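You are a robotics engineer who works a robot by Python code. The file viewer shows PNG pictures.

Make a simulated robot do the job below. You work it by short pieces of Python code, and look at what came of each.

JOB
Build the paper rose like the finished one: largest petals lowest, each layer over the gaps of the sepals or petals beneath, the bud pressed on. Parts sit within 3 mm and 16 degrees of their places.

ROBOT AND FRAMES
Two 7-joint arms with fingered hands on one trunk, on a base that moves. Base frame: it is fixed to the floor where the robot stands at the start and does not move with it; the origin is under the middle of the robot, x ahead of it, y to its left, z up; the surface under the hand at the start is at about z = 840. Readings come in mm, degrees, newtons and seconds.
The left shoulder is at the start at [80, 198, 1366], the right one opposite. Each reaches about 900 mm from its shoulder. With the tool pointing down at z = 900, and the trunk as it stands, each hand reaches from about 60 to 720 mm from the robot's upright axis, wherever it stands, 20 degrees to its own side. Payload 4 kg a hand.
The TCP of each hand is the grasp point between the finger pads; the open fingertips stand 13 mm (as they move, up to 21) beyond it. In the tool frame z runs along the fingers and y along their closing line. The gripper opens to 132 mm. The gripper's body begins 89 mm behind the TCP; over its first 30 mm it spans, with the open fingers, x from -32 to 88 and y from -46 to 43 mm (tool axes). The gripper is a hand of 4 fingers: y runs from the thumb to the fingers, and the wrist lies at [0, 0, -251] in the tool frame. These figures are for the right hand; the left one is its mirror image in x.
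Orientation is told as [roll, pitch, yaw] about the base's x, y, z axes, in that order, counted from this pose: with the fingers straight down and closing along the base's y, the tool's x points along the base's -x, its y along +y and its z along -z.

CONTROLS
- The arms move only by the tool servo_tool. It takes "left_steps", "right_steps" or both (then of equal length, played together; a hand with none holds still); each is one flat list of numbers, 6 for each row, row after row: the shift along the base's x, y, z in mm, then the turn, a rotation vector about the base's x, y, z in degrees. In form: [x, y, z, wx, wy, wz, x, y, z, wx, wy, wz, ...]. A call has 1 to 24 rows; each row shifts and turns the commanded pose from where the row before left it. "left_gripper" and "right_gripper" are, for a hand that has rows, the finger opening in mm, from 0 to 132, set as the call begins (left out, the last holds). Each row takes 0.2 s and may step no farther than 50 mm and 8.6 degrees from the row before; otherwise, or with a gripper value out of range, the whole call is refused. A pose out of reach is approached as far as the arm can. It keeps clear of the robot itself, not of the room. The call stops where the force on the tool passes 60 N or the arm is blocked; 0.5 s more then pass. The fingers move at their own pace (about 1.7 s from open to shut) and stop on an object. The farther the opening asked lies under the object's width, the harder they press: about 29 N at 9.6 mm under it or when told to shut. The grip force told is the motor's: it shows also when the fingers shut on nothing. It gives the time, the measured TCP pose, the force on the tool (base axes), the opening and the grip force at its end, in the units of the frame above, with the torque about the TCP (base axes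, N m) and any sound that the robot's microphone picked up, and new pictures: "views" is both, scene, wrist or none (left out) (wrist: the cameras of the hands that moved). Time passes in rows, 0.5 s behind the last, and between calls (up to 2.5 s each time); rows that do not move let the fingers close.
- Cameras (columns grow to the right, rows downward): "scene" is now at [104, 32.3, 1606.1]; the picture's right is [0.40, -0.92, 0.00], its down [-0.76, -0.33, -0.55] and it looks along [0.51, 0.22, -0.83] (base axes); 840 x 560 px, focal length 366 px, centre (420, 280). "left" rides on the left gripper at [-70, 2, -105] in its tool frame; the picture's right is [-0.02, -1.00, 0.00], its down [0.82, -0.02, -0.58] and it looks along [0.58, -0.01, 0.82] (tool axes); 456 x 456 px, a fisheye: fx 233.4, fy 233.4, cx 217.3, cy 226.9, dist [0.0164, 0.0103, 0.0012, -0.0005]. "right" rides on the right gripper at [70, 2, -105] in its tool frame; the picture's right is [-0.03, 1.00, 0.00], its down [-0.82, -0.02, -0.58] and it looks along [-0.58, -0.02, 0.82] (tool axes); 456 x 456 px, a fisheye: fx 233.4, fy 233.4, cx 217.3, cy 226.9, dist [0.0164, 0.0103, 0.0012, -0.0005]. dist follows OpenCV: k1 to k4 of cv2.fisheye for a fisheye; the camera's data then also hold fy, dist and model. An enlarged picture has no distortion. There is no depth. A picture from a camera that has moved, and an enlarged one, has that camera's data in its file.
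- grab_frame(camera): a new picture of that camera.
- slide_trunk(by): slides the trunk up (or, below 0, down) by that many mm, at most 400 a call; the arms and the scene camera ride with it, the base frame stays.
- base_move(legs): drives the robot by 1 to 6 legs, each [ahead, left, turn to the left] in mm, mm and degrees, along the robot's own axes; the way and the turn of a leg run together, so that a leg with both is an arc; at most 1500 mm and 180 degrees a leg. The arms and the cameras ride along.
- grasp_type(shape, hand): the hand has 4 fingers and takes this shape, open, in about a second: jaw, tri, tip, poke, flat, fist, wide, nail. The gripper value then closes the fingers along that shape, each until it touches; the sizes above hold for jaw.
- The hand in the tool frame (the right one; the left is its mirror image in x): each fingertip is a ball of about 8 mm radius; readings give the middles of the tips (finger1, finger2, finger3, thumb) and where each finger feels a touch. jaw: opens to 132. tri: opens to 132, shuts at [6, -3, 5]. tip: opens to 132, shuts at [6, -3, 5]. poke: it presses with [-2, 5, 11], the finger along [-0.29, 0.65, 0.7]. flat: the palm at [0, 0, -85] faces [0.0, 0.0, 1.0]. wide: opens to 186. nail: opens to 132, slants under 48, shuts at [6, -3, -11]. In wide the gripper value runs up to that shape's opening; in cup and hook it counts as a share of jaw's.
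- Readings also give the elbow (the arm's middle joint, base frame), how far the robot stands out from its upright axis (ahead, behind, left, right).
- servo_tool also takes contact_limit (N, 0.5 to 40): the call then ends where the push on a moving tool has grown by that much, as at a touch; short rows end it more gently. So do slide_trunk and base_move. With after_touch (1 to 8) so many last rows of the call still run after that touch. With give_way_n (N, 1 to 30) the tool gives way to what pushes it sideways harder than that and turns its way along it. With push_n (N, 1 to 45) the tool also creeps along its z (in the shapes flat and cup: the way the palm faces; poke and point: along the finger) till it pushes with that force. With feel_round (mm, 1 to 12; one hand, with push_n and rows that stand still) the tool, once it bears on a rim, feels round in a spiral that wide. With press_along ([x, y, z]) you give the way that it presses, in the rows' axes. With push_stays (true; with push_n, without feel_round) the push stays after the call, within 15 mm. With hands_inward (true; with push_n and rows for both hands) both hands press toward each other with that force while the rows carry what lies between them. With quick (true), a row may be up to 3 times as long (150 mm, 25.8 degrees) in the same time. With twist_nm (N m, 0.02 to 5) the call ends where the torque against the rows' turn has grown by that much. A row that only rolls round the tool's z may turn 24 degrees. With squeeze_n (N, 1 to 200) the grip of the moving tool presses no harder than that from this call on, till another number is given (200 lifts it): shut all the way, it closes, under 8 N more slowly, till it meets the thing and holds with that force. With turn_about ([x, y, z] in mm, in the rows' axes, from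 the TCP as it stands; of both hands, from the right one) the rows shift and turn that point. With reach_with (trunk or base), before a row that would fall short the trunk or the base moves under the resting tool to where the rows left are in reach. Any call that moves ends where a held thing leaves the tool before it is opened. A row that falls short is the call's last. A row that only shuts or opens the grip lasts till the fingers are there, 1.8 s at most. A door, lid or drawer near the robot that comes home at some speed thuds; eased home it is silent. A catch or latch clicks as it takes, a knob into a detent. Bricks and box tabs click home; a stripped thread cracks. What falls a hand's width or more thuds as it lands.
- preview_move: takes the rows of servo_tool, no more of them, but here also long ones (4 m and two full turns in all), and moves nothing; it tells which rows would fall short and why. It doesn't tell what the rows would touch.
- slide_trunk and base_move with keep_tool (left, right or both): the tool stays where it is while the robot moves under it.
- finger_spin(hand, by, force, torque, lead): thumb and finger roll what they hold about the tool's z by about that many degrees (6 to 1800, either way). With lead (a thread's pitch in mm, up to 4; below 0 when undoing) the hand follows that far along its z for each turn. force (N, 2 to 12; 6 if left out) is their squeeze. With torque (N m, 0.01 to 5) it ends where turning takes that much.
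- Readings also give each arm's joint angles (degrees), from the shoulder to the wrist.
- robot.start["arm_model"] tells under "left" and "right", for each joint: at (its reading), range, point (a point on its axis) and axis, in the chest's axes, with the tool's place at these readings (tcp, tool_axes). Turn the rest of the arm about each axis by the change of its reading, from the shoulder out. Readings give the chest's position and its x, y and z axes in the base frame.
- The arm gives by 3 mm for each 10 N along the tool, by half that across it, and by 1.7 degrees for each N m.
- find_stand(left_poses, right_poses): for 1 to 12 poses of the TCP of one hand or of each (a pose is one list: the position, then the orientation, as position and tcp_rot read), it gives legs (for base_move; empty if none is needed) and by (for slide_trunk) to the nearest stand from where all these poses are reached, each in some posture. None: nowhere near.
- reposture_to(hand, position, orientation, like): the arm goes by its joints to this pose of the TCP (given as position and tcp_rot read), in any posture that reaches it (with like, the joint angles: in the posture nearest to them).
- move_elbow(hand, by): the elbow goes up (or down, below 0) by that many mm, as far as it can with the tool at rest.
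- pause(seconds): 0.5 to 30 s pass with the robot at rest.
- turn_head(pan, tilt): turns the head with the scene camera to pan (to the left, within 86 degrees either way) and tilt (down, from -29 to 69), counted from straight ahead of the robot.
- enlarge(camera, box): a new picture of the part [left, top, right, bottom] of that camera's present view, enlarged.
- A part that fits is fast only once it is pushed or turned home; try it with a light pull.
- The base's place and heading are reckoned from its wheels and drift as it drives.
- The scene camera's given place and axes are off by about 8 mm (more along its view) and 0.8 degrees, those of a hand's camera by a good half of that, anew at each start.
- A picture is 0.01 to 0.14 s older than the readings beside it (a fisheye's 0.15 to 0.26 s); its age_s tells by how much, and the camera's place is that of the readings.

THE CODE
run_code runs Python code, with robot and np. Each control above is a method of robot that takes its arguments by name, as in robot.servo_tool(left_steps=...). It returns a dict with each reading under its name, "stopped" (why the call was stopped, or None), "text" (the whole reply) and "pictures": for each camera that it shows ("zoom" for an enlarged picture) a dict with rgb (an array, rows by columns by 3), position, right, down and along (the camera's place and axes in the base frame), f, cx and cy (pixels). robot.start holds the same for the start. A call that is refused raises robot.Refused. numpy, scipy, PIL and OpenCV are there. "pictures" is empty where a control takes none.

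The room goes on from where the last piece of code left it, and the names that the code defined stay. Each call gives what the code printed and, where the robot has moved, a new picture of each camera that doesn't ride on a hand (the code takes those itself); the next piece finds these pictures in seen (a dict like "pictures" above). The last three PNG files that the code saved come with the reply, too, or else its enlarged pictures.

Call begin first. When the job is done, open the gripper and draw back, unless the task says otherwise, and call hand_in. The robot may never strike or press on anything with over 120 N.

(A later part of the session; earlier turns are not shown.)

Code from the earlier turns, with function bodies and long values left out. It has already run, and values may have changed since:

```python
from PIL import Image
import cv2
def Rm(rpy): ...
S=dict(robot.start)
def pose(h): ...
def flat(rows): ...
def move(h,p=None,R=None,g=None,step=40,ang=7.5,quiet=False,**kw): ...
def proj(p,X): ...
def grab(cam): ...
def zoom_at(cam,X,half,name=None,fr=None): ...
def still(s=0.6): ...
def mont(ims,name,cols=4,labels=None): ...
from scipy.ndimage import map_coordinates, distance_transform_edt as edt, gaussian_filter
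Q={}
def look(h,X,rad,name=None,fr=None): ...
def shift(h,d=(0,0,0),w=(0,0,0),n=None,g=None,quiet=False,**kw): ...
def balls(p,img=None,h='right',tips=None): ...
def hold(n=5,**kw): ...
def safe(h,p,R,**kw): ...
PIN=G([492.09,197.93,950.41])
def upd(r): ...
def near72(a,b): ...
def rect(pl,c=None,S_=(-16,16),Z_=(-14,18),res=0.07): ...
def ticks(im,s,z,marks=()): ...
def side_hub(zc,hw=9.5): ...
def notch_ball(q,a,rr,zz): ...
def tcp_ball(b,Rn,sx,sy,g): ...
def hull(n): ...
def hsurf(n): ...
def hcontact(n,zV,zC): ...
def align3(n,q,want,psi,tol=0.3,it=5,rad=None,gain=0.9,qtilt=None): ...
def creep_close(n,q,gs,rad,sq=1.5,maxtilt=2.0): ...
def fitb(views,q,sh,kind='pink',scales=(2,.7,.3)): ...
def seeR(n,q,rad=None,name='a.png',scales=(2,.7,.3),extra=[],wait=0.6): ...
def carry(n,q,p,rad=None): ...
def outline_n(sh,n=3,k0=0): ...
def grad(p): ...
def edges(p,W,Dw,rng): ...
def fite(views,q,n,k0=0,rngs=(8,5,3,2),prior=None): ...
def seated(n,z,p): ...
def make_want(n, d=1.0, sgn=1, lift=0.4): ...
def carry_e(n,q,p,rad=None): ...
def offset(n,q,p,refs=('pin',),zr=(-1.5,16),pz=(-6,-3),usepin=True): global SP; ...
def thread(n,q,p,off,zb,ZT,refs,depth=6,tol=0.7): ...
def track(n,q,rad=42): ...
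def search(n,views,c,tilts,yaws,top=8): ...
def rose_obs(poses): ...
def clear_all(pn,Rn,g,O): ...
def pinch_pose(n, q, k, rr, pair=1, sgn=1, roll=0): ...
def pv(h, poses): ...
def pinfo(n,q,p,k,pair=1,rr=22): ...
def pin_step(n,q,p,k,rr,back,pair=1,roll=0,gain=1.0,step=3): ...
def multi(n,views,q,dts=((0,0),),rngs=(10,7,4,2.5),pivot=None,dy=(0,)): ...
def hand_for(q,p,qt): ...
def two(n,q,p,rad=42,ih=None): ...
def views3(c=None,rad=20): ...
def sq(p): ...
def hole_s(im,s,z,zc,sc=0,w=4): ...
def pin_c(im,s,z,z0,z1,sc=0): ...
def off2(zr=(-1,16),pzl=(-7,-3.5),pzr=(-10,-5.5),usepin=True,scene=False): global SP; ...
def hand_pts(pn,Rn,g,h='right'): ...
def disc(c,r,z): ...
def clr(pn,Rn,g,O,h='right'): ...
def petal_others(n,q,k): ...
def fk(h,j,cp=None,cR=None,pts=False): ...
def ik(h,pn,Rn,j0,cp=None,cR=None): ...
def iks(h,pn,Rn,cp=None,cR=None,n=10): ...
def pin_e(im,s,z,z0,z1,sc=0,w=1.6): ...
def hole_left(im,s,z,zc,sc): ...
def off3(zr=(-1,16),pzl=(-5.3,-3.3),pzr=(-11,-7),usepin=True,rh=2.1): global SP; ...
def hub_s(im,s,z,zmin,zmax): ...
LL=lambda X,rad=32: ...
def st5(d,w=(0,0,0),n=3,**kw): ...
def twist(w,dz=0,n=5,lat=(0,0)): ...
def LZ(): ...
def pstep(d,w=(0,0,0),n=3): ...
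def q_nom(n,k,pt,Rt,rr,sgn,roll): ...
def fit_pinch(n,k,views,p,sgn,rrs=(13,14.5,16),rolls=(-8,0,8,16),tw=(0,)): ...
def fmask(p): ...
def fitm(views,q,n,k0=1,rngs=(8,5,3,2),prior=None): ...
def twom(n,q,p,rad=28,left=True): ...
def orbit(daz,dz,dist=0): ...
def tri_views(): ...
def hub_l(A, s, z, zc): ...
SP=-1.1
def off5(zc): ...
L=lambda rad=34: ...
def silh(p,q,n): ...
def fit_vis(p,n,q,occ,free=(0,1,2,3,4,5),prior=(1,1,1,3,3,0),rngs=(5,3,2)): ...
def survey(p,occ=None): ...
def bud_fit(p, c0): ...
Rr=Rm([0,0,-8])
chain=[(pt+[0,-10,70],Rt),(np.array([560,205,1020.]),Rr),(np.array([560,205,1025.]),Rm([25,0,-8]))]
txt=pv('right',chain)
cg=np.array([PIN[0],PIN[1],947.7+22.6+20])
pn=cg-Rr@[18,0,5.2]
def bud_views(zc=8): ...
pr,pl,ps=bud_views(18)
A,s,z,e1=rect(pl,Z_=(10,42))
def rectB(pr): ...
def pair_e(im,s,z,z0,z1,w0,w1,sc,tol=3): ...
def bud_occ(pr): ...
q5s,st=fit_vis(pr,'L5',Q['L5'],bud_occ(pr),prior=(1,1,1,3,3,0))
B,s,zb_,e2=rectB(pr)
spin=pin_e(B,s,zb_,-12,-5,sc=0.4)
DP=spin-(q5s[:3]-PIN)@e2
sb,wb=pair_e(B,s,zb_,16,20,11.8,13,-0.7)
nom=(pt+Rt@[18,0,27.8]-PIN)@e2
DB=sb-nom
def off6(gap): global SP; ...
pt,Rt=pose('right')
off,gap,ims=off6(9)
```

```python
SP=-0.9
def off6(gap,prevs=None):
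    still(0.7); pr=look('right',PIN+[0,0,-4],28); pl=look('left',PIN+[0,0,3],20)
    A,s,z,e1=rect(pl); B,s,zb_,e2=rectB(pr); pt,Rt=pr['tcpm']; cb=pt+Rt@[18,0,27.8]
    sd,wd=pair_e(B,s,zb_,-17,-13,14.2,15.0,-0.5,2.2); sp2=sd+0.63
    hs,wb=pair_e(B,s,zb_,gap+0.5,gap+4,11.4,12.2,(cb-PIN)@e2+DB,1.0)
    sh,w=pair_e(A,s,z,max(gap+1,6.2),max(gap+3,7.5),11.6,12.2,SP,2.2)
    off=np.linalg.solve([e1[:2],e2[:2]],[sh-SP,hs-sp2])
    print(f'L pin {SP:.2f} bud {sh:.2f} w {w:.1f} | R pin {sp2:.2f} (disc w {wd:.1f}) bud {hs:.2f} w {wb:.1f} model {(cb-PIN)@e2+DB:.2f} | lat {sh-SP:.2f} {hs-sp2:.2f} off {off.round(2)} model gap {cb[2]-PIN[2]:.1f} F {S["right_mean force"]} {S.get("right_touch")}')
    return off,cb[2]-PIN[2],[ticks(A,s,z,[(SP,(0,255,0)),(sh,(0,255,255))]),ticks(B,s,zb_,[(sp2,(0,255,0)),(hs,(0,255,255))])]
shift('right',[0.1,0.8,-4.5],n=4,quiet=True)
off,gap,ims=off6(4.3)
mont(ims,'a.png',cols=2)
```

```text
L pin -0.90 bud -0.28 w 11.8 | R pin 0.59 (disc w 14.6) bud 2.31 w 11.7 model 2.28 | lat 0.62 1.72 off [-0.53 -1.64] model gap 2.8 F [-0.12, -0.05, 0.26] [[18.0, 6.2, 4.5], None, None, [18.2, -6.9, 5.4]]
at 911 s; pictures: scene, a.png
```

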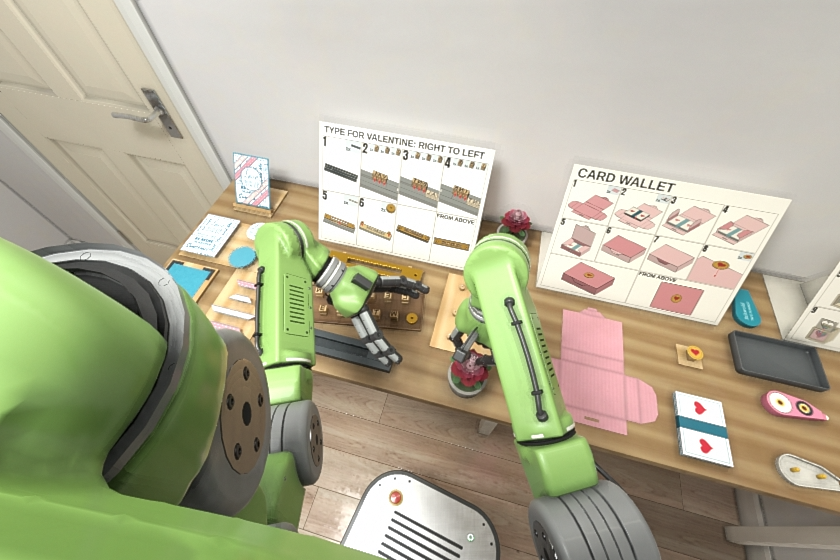

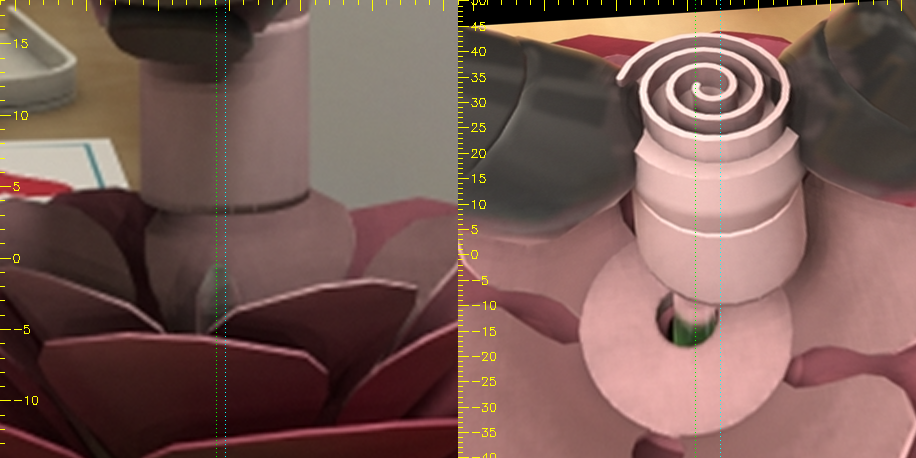

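```python
shift('right',[0.25,1.1,-1.8],n=3,quiet=True)
off,gap,ims=off6(2.5)
if np.linalg.norm(off)<2.5:
    shift('right',[-off[0]*.45,-off[1]*.5,-1.5],n=3,quiet=True)
    off,gap,im2=off6(1.0); ims+=im2
mont(ims,'a.png',cols=2)
```

```text
L pin -0.90 bud -0.63 w 12.0 | R pin -1.02 (disc w 14.7) bud -0.39 w 11.9 model -0.39 | lat 0.27 0.63 off [-0.24 -0.59] model gap 1.6 F [-0.2, -0.08, 0.05] [[18.2, 6.3, 4.4], None, None, [18.2, -6.8, 5.4]]
L pin -0.90 bud -1.09 w 11.9 | R pin 0.07 (disc w 14.6) bud -0.18 w 11.8 model -0.17 | lat -0.19 -0.24 off [0.18 0.2 ] model gap -1.4 F [-0.22, 0.26, 0.01] [[18.3, 6.5, 4.6], None, None, [18.0, -6.9, 4.4]]
at 914 s; pictures: scene, a.png
```

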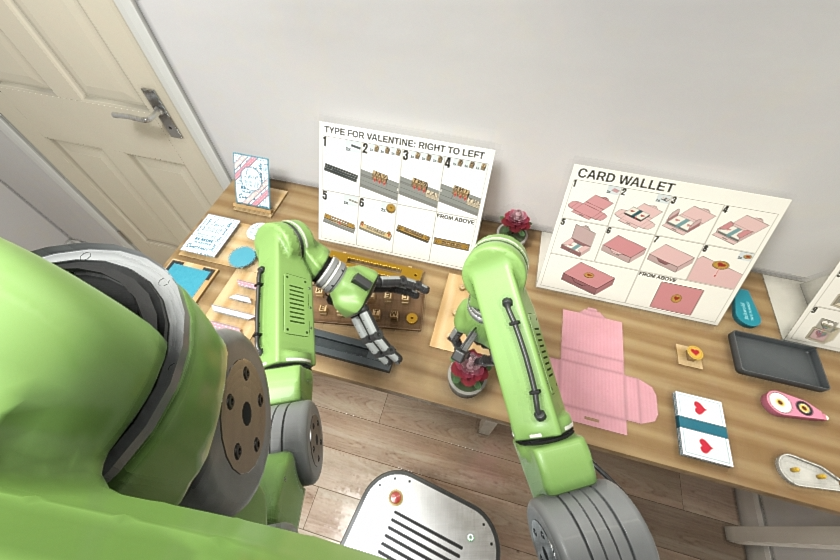

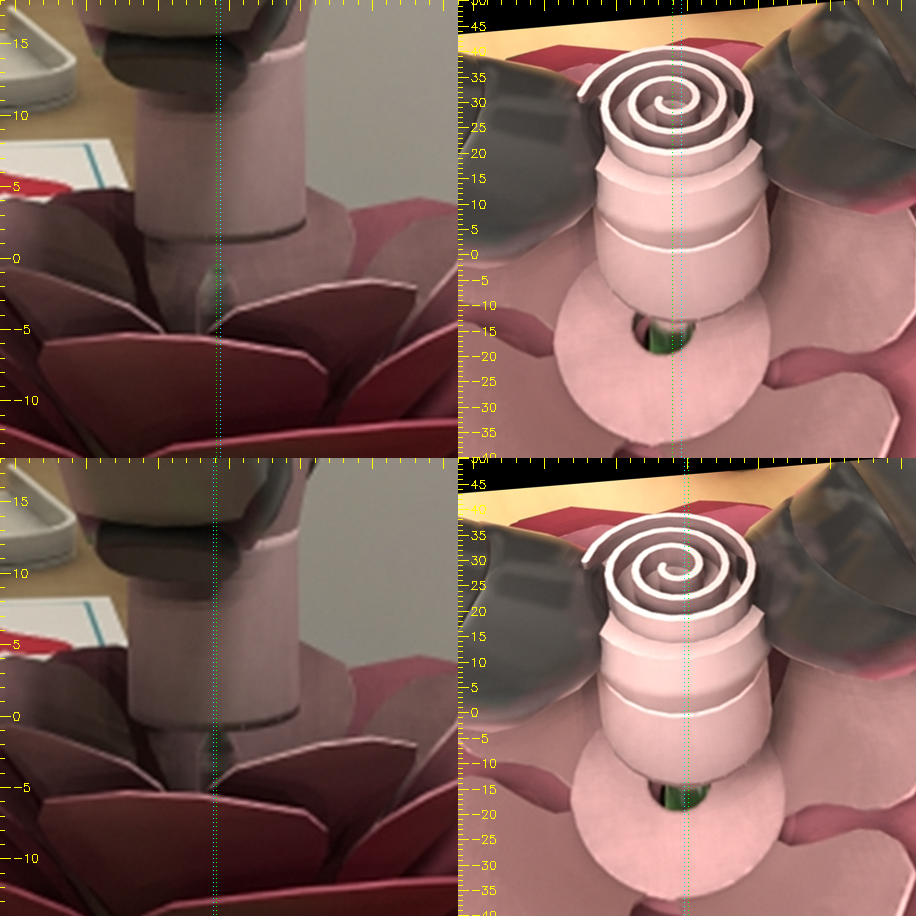

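```python
ims=[]
for i in range(3):
    shift('right',[0,0,-2.2],n=3,quiet=True); still(0.7); F=np.array(S['right_mean force']); print(S['right_position'],F,S.get('right_touch'))
    pl=look('left',PIN+[0,0,3],20); A,s,z,e1=rect(pl); ims.append(ticks(A,s,z,[(SP,(0,255,0))]))
    if np.linalg.norm(F)>2.5: break
pr=look('right',PIN+[0,0,-4],28); B,s,zb_,e2=rectB(pr); ims.append(ticks(B,s,zb_))
mont(ims,'a.png',cols=2)
```

```text
[512.3, 195.8, 972.6] [-0.08  0.03  0.25] [[18.9, 6.6, 4.7], None, None, [17.9, -6.3, 4.8]]
[511.5, 195.7, 972.1] [ 0.04  0.08 -0.17] [[18.4, 6.2, 4.0], None, None, [17.5, -7.0, 4.9]]
[511.2, 196.4, 969.7] [-0.12 -0.28  0.46] [[17.8, 6.3, 4.9], None, None, [18.1, -6.6, 4.8]]
at 919 s; pictures: scene, a.png
```

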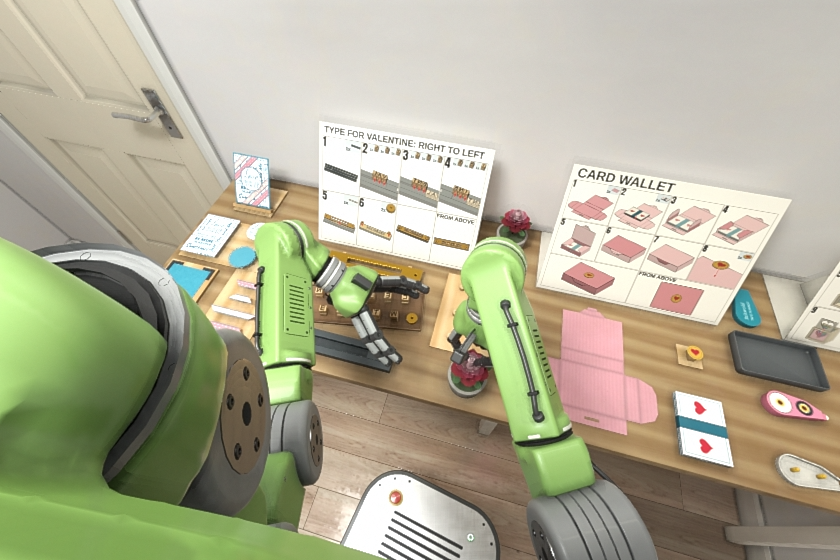

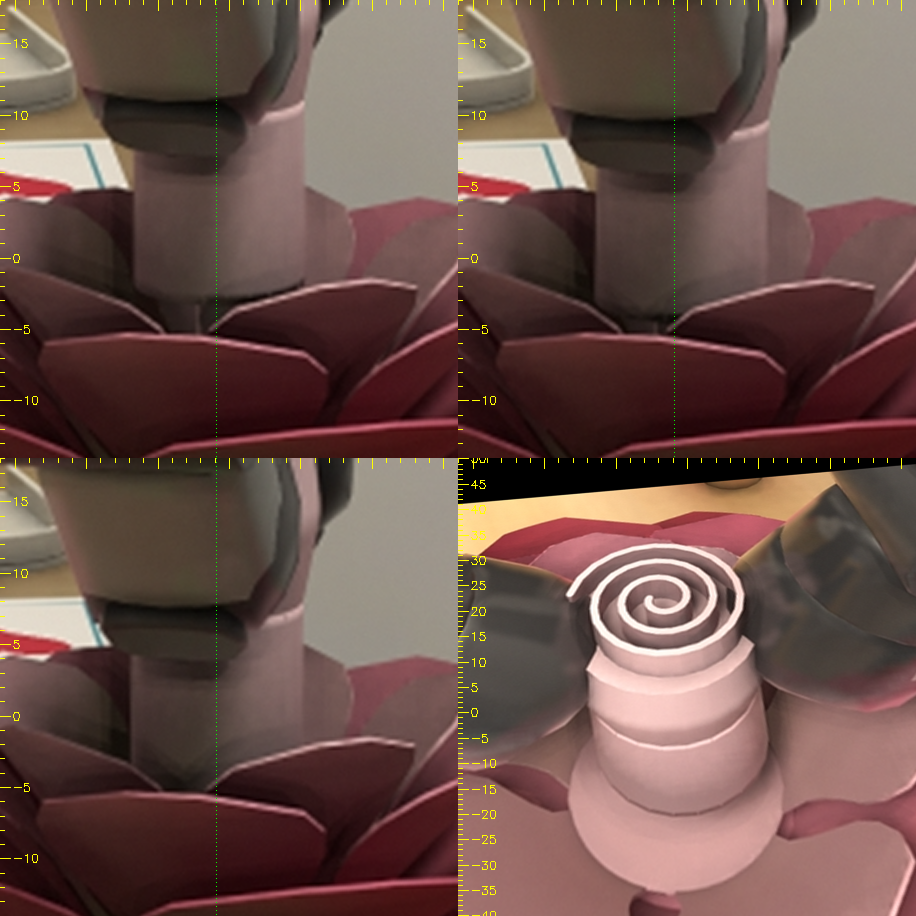

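```python
ims=[]
for i in range(2):
    r=shift('right',[0,0,-1.8],n=3,quiet=True); still(0.7); F=np.array(S['right_mean force']); print(S['right_position'],F,S.get('right_touch'),r.get('sound'),[k for k in r if 'sound' in k or 'heard' in k])
    pl=look('left',PIN+[0,0,3],20); A,s,z,e1=rect(pl); ims.append(ticks(A,s,z,[(SP,(0,255,0))]))
    if np.linalg.norm(F)>2.5: break
ims.append(L())
mont(ims,'a.png',cols=3)
```

```text
[511.6, 196.4, 967.7] [0.05 0.54 0.1 ] [[17.5, 6.4, 5.5], None, None, [18.2, -7.3, 5.2]] None []
[511.6, 197.0, 965.9] [ 0.27 -0.3   0.45] [[18.3, 5.7, 4.3], None, None, [17.3, -7.6, 5.0]] None []
at 922 s; pictures: scene, a.png
```

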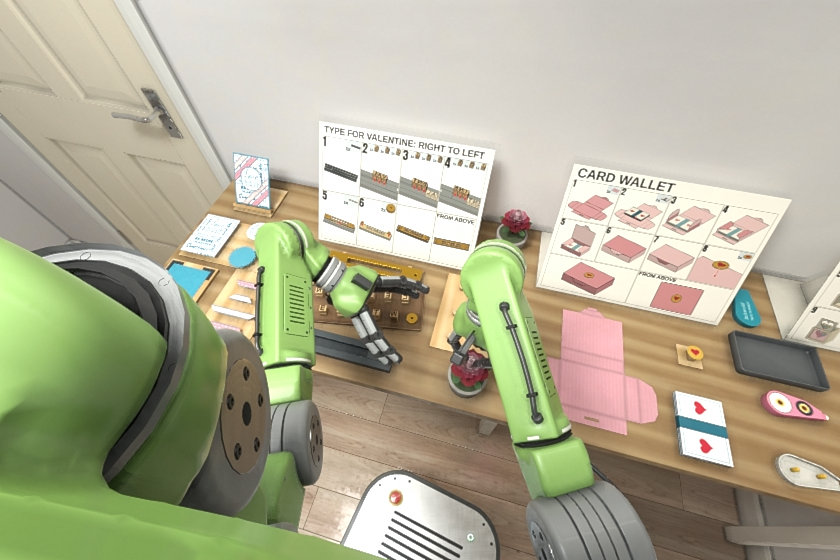

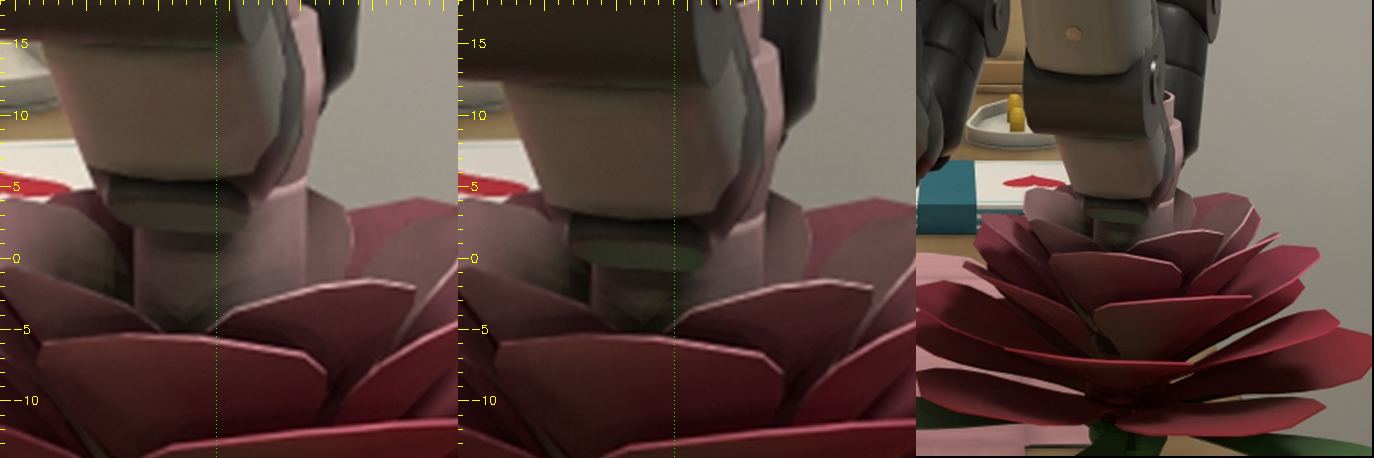

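```python
r=upd(robot.servo_tool(right_steps=flat([[0]*6]*2+[[0,0,0.5,0,0,0]]*2+[[0]*6]*2),right_gripper=16.0)); print(r['right_grip_width'],r['right_fingertips'],r.get('right_touch'),r['stopped'])
print([l for l in r['text'].split('\n') if not l.startswith(('left_','right_'))])
r=shift('right',[0,0,5],n=3,g=20); r=shift('right',[0,0,22],n=5); still(0.7)
pl=look('left',PIN+[0,0,6],20); A,s,z,e1=rect(pl,Z_=(-10,22)); pr=look('right',PIN+[0,0,0],30)
mont([ticks(A,s,z,[(SP,(0,255,0))]),pr['rgb'],L(42)],'a.png',cols=3)
```

```text
15.4 [[18.1, 16.0, 5.7], [-17.2, 14.7, 4.5], [-17.5, -15.4, 5.1], [17.7, -15.9, 4.8]] None None
['t: 924.6', "right joints allow a turn about the tool's z of: [170.0, -200.0]", 'trunk travel left (down, up): [-784.0, 56.0]', 'robot x, y, heading: [112.4, 152.8, 0.5]', 'stands out: [465.0, 275.0, 444.0, 314.0]', 'chest position: [115.2, 153.1, 1374.8]', 'chest axes: [[1.0, 0.0038, -0.0013], [-0.0038, 1.0, -0.0008], [0.0013, 0.0008, 1.0]]', 'head pan, tilt: [23.5, 56.2]']
right [511.8, 197.7, 971.9] [-2.1, -0.2, -8.4] F [1.1, 0.1, 0.1] w 18.8 gf 0.1 stop None t 925.6
right [511.5, 198.9, 995.0] [-2.1, -0.2, -8.4] F [0.5, 0.2, 1.1] w 18.9 gf 0.1 stop None t 927.0
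at 928 s; pictures: scene, a.png
```

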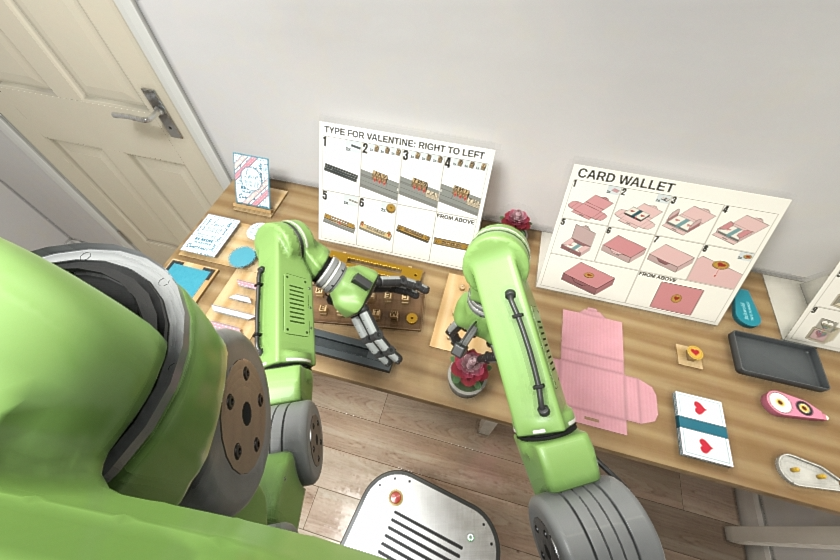

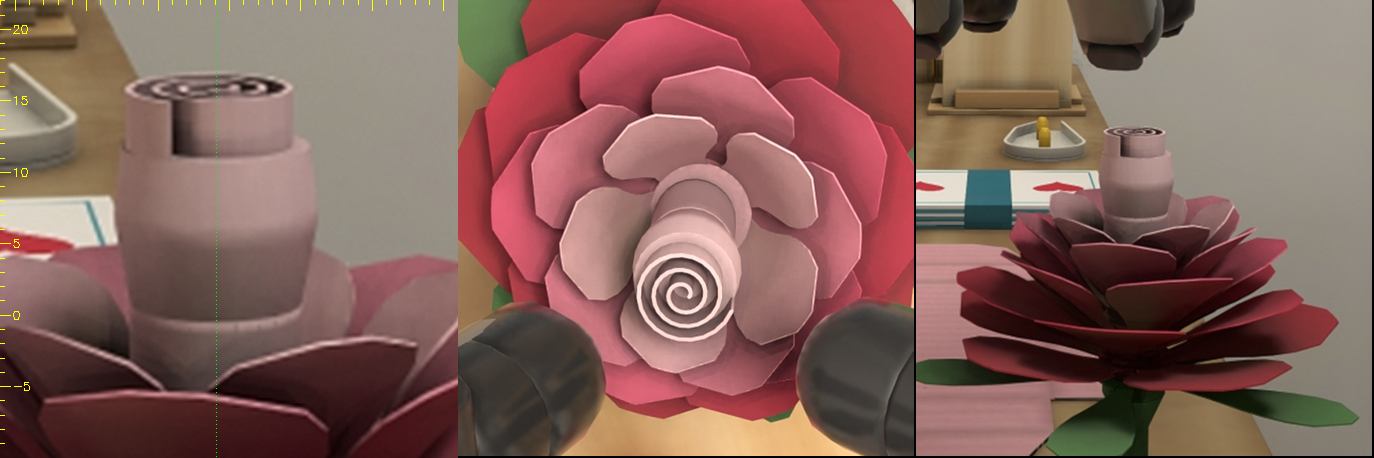

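```python
cg=np.array([PIN[0]+0.6,PIN[1],964.2+8+7]); pn=cg-Rr@[18,0,5.2]
r=hold(6,right_gripper=0.0,squeeze_n=8)
r=move('right',pn,Rr,step=3); still(0.7)
pl=look('left',PIN+[0,0,18],22); A,s,z,e1=rect(pl,Z_=(5,37)); pr=look('right',PIN+[0,0,12],26)
pt,Rt=pr['tcpm']; print((pt+Rt@[18,0,13.2]-PIN).round(2),S['right_fingertips'])
B,s2,zb_,e2=rectB(pr)
mont([ticks(A,s,z,[(SP,(0,255,0))]),ticks(B,s2,zb_),balls(pr)],'a.png',cols=3)
```

```text
right [510.7, 192.1, 983.0] [0.2, -0.1, -7.9] F [-0.2, 0.0, -0.8] w 0.0 gf 7.5 stop None t 931.0
[-0.02 -2.82 21.96] [[17.3, 5.2, 6.2], [-18.1, 3.3, 4.6], [-18.2, -7.5, 5.4], [17.7, -5.8, 4.8]]
at 932 s; pictures: scene, a.png
```

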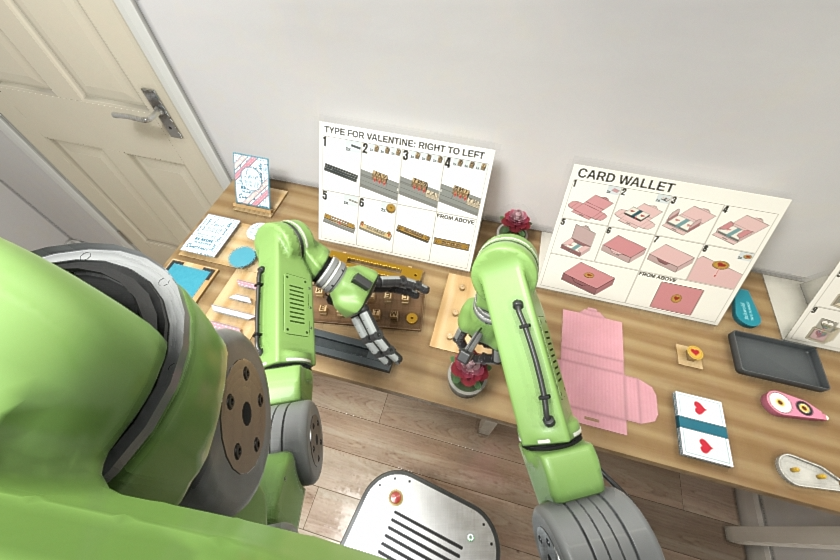

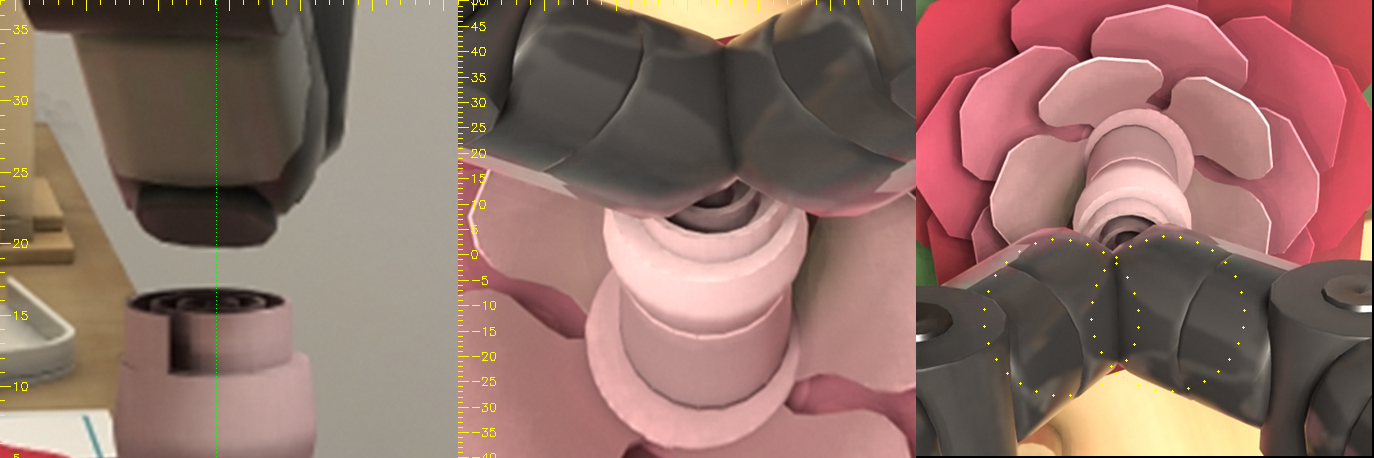

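```python
def extra(r): return [l for l in r['text'].split('\n') if not l.startswith(('left_','right_','t:','right joints','left joints','trunk','robot x','stands','chest','head pan'))]
shift('right',[0.5,1.5,-1.0],n=3,quiet=True); still(0.6)
pr=look('right',PIN+[0,0,12],26); B0,s2,zb_,e2=rectB(pr); print(S['right_position'])
r=shift('right',[0,0,-10],n=10,contact_limit=2.0); print(extra(r),r.get('right_touch')); still(0.5); print(S['right_mean force'],S['right_position'])
def LA():
    pl=look('left',PIN+[0,0,10],22); A,s,z,e1=rect(pl,Z_=(-6,26)); return ticks(A,s,z,[(SP,(0,255,0))])
mont([ticks(B0,s2,zb_),LA()],'a.png',cols=2)
```

```text
[512.2, 195.1, 981.4]
right [512.6, 195.7, 979.6] [0.2, 0.0, -7.9] F [-0.7, -0.1, 1.7] w 0.0 gf 7.8 stop stopped in row 7 (right hand): the force on the tool changed by as much as was asked; the commanded pose now lies on the row's line, as far along as the tool got t 935.1
['heard: snap', "stopped in row 7 (right hand): the force on the tool changed by as much as was asked; the commanded pose now lies on the row's line, as far along as the tool got"] None
[-0.08, -0.13, 2.92] [512.6, 195.7, 979.6]
at 936 s; pictures: scene, a.png
```

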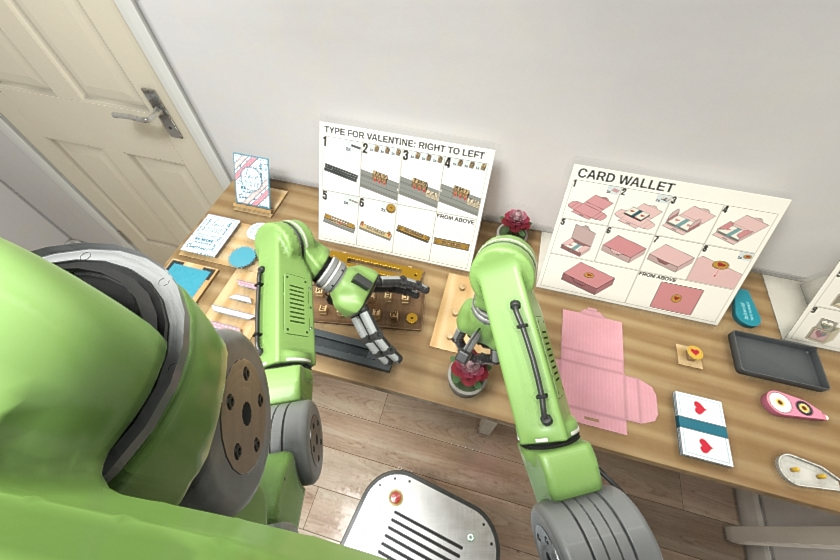

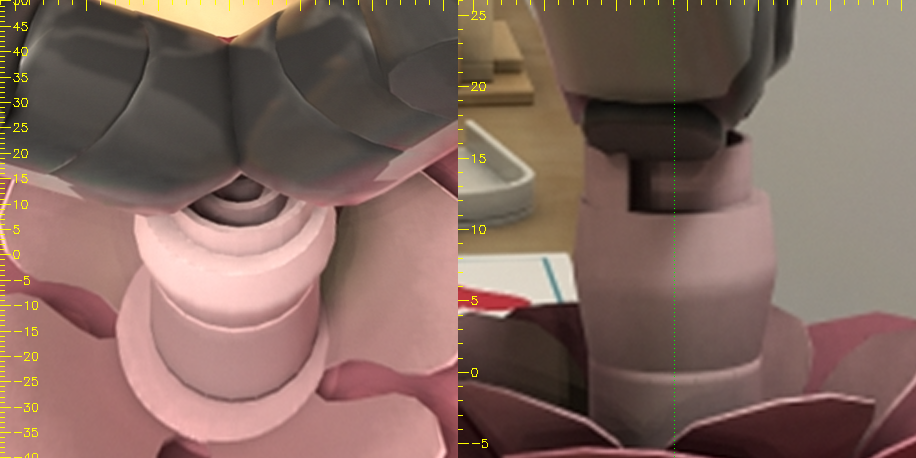

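```python
r=upd(robot.servo_tool(right_steps=[0.]*6*8,push_n=8)); print(extra(r),r['right_position'],r['right_mean force'],r['right_ft_force']); ims=[LA()]
r=shift('right',[0,0,14],n=6); print(extra(r)); still(0.6); ims.append(LA())
mont(ims,'a.png',cols=2)
```

```text
[] [512.3, 196.0, 978.3] [0.3, 0.63, 6.84] [-0.1, 2.0, 6.8]
right [513.1, 195.0, 988.6] [0.1, 0.0, -7.7] F [0.3, -0.2, -0.4] w 0.0 gf 8.2 stop None t 938.8
[]
at 939 s; pictures: scene, a.png
```

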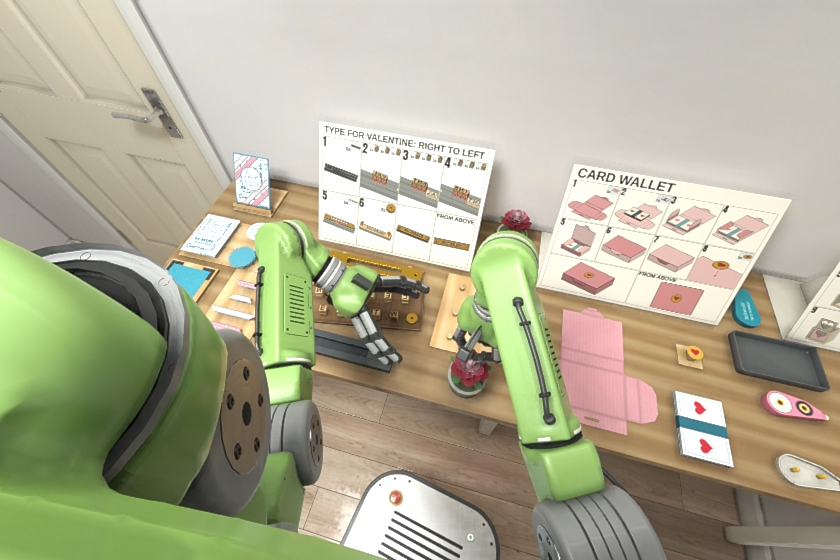

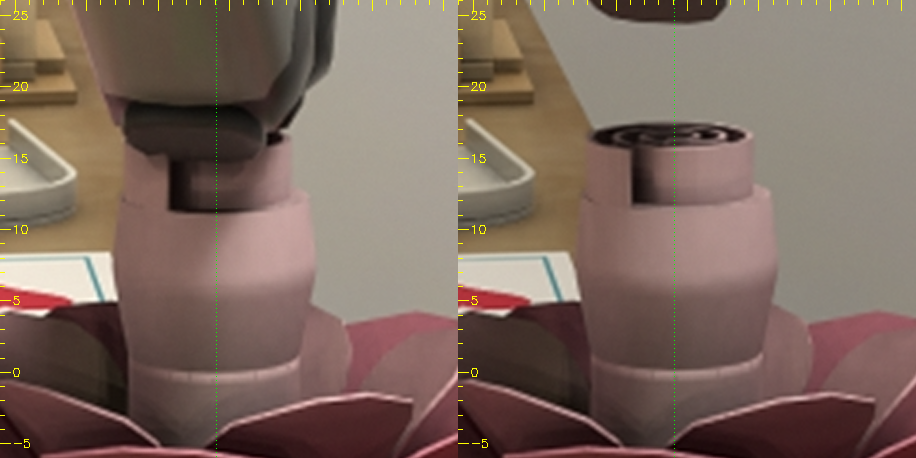

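```python
r=hold(6,right_gripper=22.0)
pt,Rt=pose('right'); c=pt+Rt@[18,0,5.2]; d=np.array([0,0.3,963.6-c[2]]); d[0]=-0.6
r=shift('right',d,n=8); still(0.6); ims=[LA()]
pr=look('right',PIN+[0,0,12],26); ims.append(balls(pr)); print((pr['tcpm'][0]+pr['tcpm'][1]@[18,0,5.2]).round(1))
mont(ims,'a.png',cols=2)
```

```text
right [511.1, 195.8, 967.0] [0.0, 0.1, -7.7] F [0.4, 0.1, -0.7] w 22.2 gf 0.0 stop None t 943.3
[492.3 198.5 962.4]
at 944 s; pictures: scene, a.png
```

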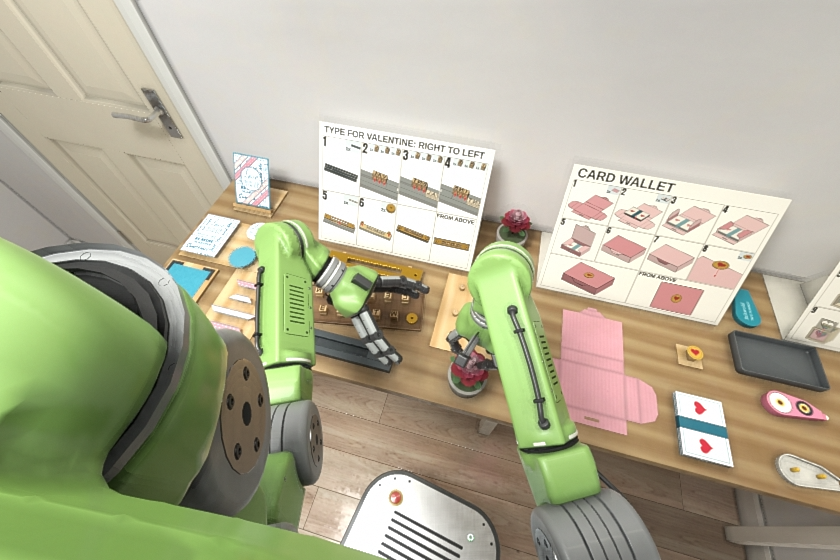

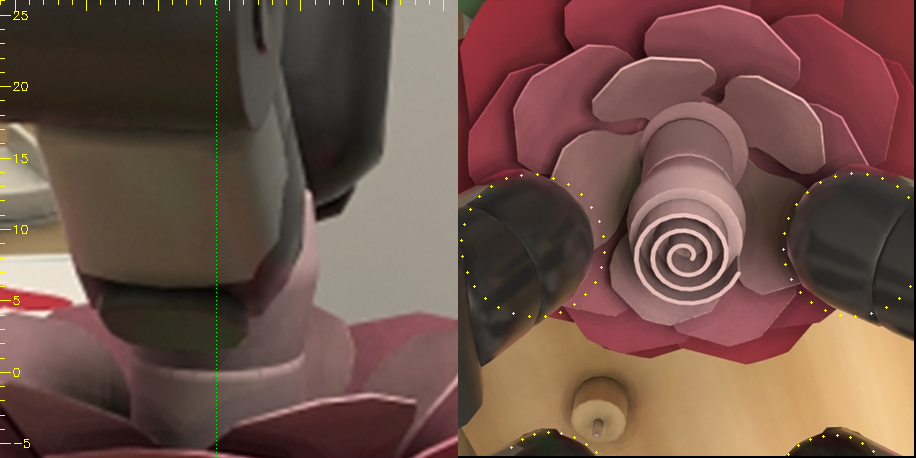

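```python
r=hold(12,right_gripper=0.0,squeeze_n=1.5); print(r['right_grip_force'],r.get('right_touch'),r['right_mean force'])
ims=[LA()]
for i in range(2):
    r=shift('right',[0,0,1.5],n=3,quiet=True); print(extra(r)); still(0.6); print(S['right_position'],S['right_mean force'],S.get('right_touch'))
    if S['right_mean force'][2]<-0.7: break
ims.append(LA())
r=hold(6,right_gripper=22.0); r=shift('right',[0,0,30],n=6); print(extra(r)); still(0.6); ims.append(LA())
mont(ims,'a.png',cols=3)
```

```text
1.9 [[17.7, 5.2, 6.3], None, None, [18.0, -5.7, 5.8]] [-0.03, -0.04, 0.08]
[]
[511.3, 195.6, 967.5] [-0.44, 0.9, -0.03] [[18.1, 6.2, 5.9], None, None, [18.2, -6.2, 5.4]]
[]
[510.3, 195.6, 969.7] [-0.41, 0.16, -1.61] [[17.9, 5.9, 6.5], None, None, [17.6, -6.7, 5.5]]
right [512.0, 197.1, 1002.7] [0.1, 0.0, -7.7] F [-0.2, 0.5, -0.3] w 22.9 gf 0.0 stop None t 953.7
[]
at 954 s; pictures: scene, a.png
```

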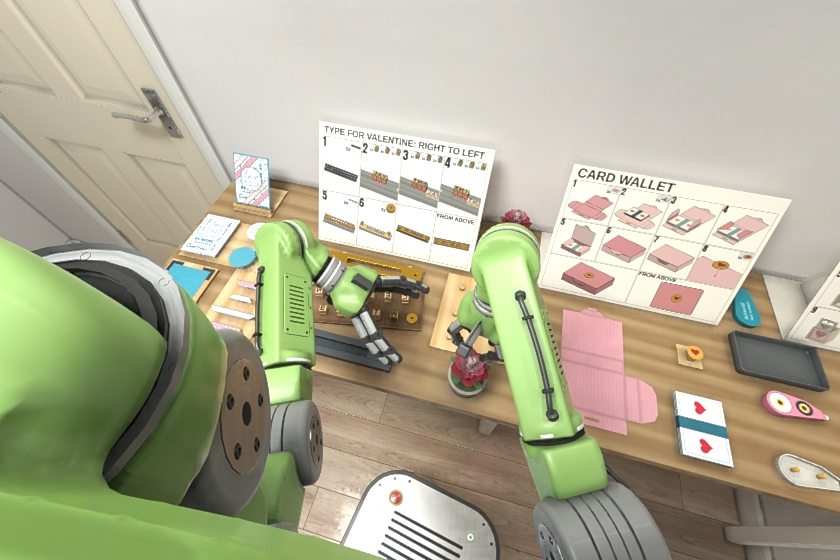

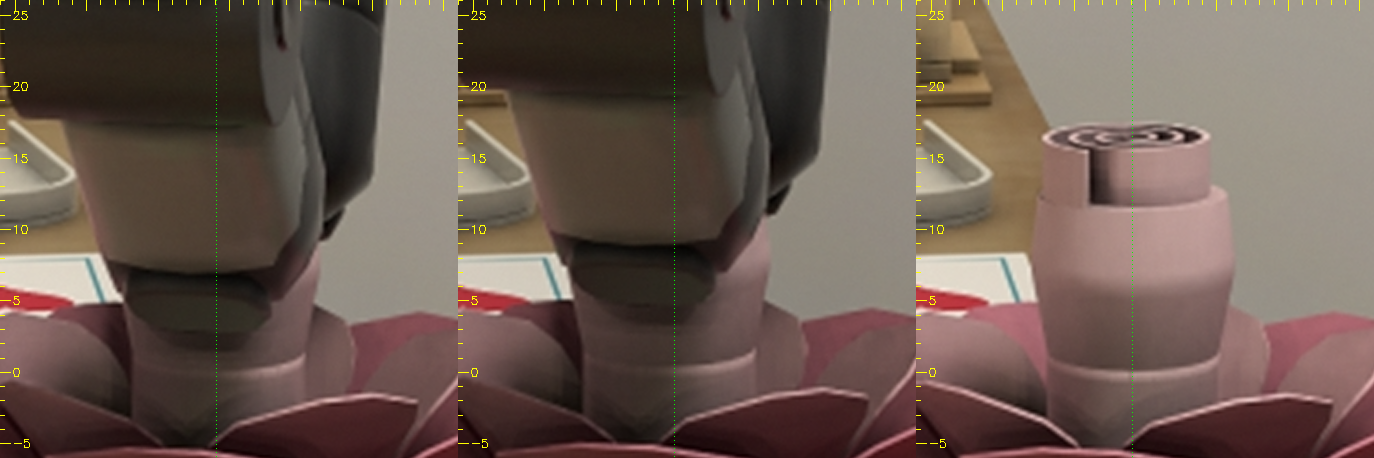

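```python
r=shift('right',[-10,3,8],n=4,g=100); still(0.7)
pr=look('right',[*PIN[:2],932],54)
m=np.zeros(pr['rgb'].shape[:2],np.uint8); th=np.linspace(0,6.28,30)
P=np.vstack([np.c_[PIN[0]+7.5*np.cos(th),PIN[1]+7.5*np.sin(th),0*th+zz] for zz in(936,965)]); cv2.fillConvexPoly(m,cv2.convexHull(proj(pr,P).astype(np.int32)),1)
res,im=survey(pr,m>0)
pl=look('left',PIN+[0,0,-15],60)
mont([im,pr['rgb'],pl['rgb'][::-1,::-1]],'a.png',cols=3)
```

```text
right [499.8, 197.8, 1009.9] [0.0, 0.0, -7.7] F [0.7, 0.1, -0.8] w 95.0 gf 0.0 stop None t 955.5
L5 [-0.62  0.1   1.27] tilt [-0.  -0.2] yaw 48.3 err 2.9 (0.14, 229, 1.0)
L4 [-0.43 -0.82  0.57] tilt [-0.1  0.1] yaw 11.8 err 2.4 (0.14, 133, 1.0)
L3 [-0.12 -0.64  0.16] tilt [-0.1  0.1] yaw 38.2 err -7.2 (0.17, 79, 1.0)
L2 [ 0.62 -0.32  0.62] tilt [-0.2 -0.1] yaw 11.9 err 1.4 (0.18, 107, 0.98)
L1 [-0.72 -0.95  0.92] tilt [-0.  -0.1] yaw 48.5 err 3.1 (0.11, 63, 0.95)
pin [-0.85 -0.58  2.84] tilt [-0.2 -0.1] yaw 9.7 err 0.3 (0.58, 72, 0.65)
at 956 s; pictures: scene, a.png
```

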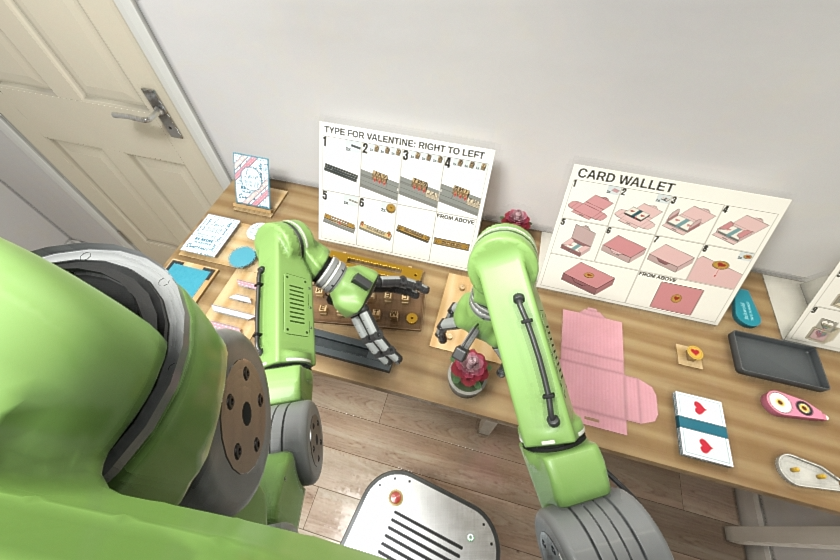

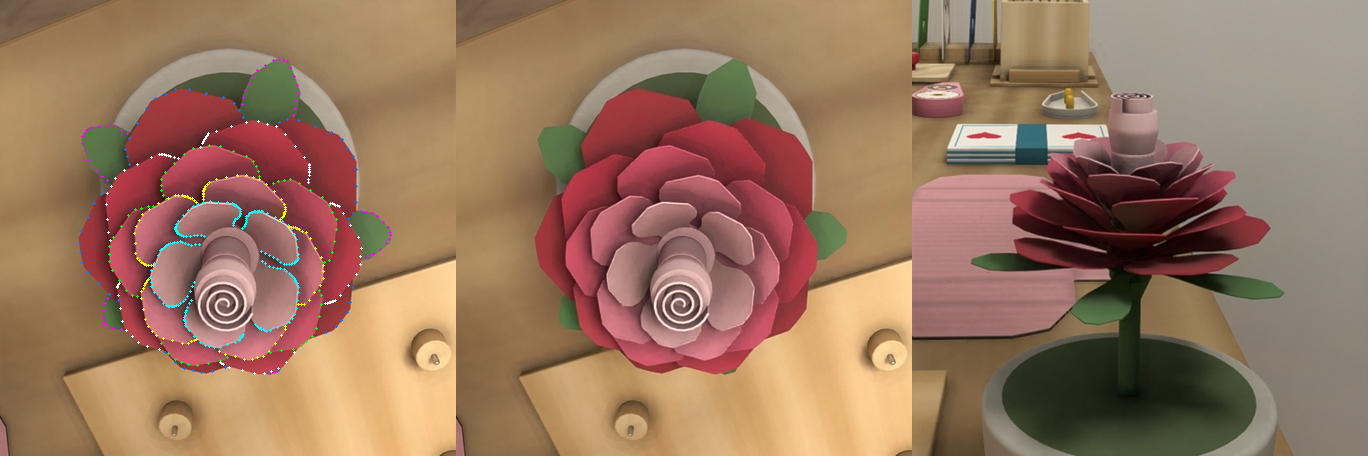

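```python
r=safe('right',[505,120,1015],Rm([0,0,-8]),step=15,g=132)
r=safe('right',[520,-40,1015],Rm([0,0,-8]),step=20)
plp,Rl=pose('left'); r=safe('left',plp+[30,90,25],Rl,step=15)
still(1.0); f=grab('scene')
a1=zoom_at('scene',PIN+[0,0,-25],34,None,f); a2=zoom_at('scene',np.array([907,214,890.]),26,None,f)
mont([sq(a1),sq(a2)],'a.png',cols=2); Image.fromarray(robot.start['pictures']['scene']['rgb']).save('start.png')
print(S['right_position'],S['left_position'],S['right_grip_width'],S['left_grip_width'])
```

```text
right [506.1, 118.8, 1013.6] [0.2, 0.0, -8.4] F [0.9, 0.1, -0.2] w 131.8 gf 0.1 stop None t 957.9
right [518.1, -40.6, 1016.4] [0.0, -0.2, -8.0] F [-0.2, 0.0, -0.1] w 131.8 gf 0.1 stop None t 960.6
SKIP [ 524.2  425.4 1028.5] left hand would fall short: row 7, 9, 11 (row 7: joint 3, 6 at its end (1 is at the shoulder); short by 6.0 mm and 0.0 degrees; the last pose is in reach with the trunk moved by 50.0 mm; with reach_with the robot looks for a place
[518.1, -40.6, 1016.5] [494.2, 335.5, 1003.5] 131.8 132.0
at 962 s; pictures: scene, a.png, start.png
```

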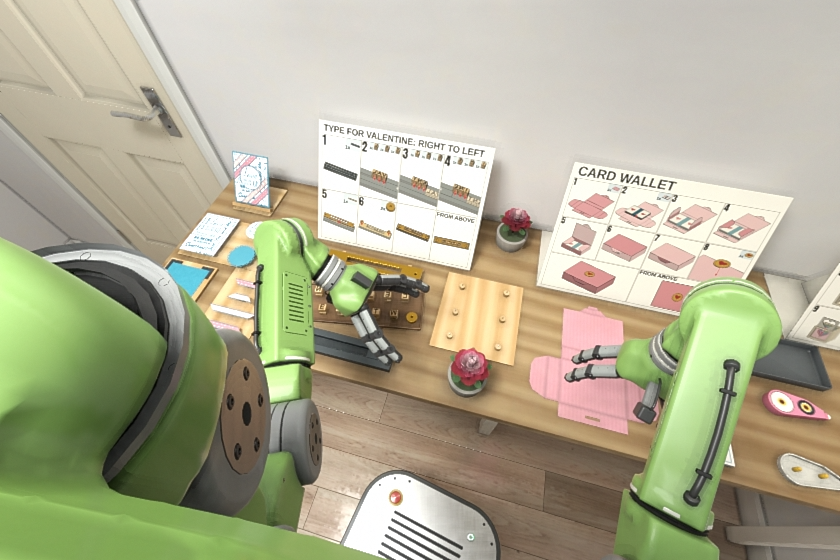

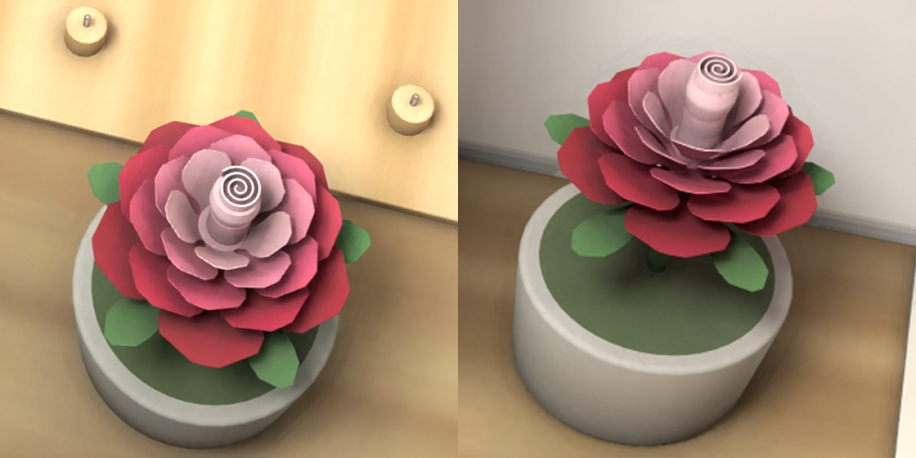

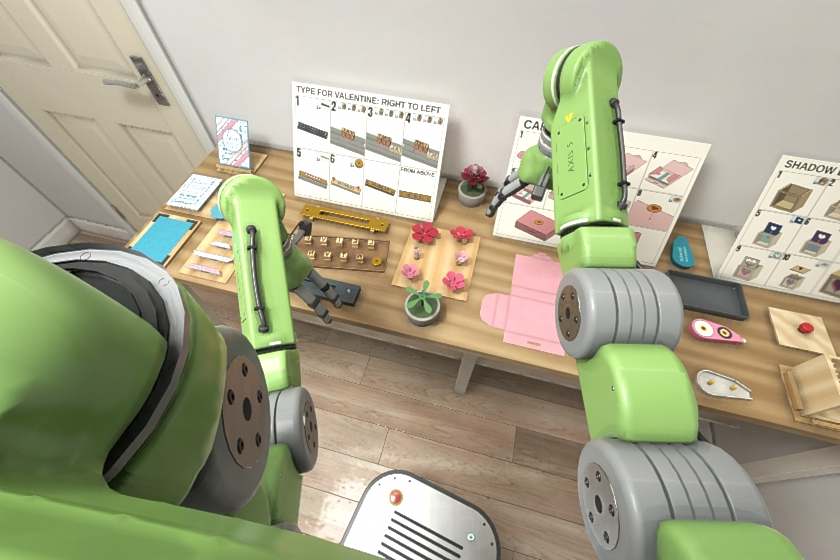

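```python
r=upd(robot.slide_trunk(by=45)); print(r['stopped'],r['left_position'],r['right_position'])
plp,Rl=pose('left'); r=safe('left',plp+[10,70,-10],Rl,step=15)
still(1.0); a1=zoom_at('scene',PIN+[0,0,-25],30,None,grab('scene')); mont([sq(a1)],'a.png'); print(S['left_position'],S['right_position'])
```

```text
None [493.8, 335.1, 1046.9] [517.9, -40.7, 1061.2]
left [504.8, 406.6, 1037.4] [-0.2, 55.1, 95.0] F [0.4, 0.1, 1.2] w 132.0 gf 0.1 stop None t 964.1
[505.1, 404.8, 1037.3] [518.0, -40.9, 1060.5]
at 965 s; pictures: scene, a.png
```

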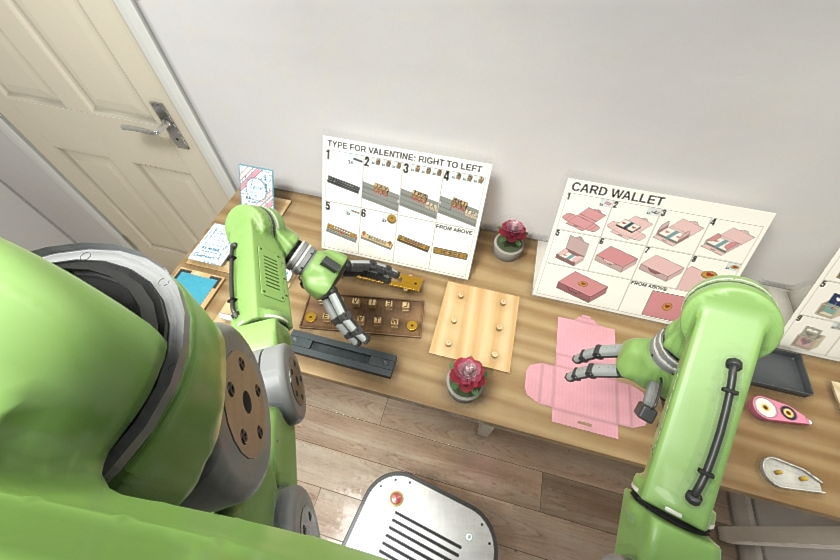

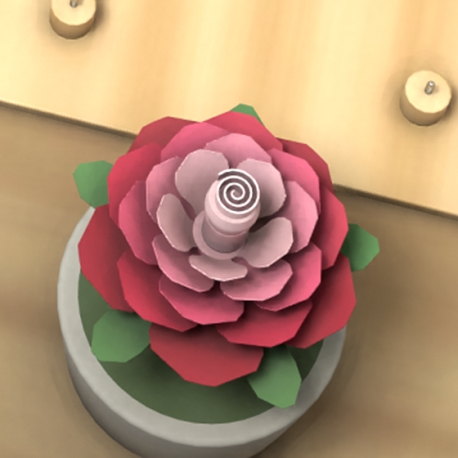

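Request:
hand_in()

```text
Handed in.
```

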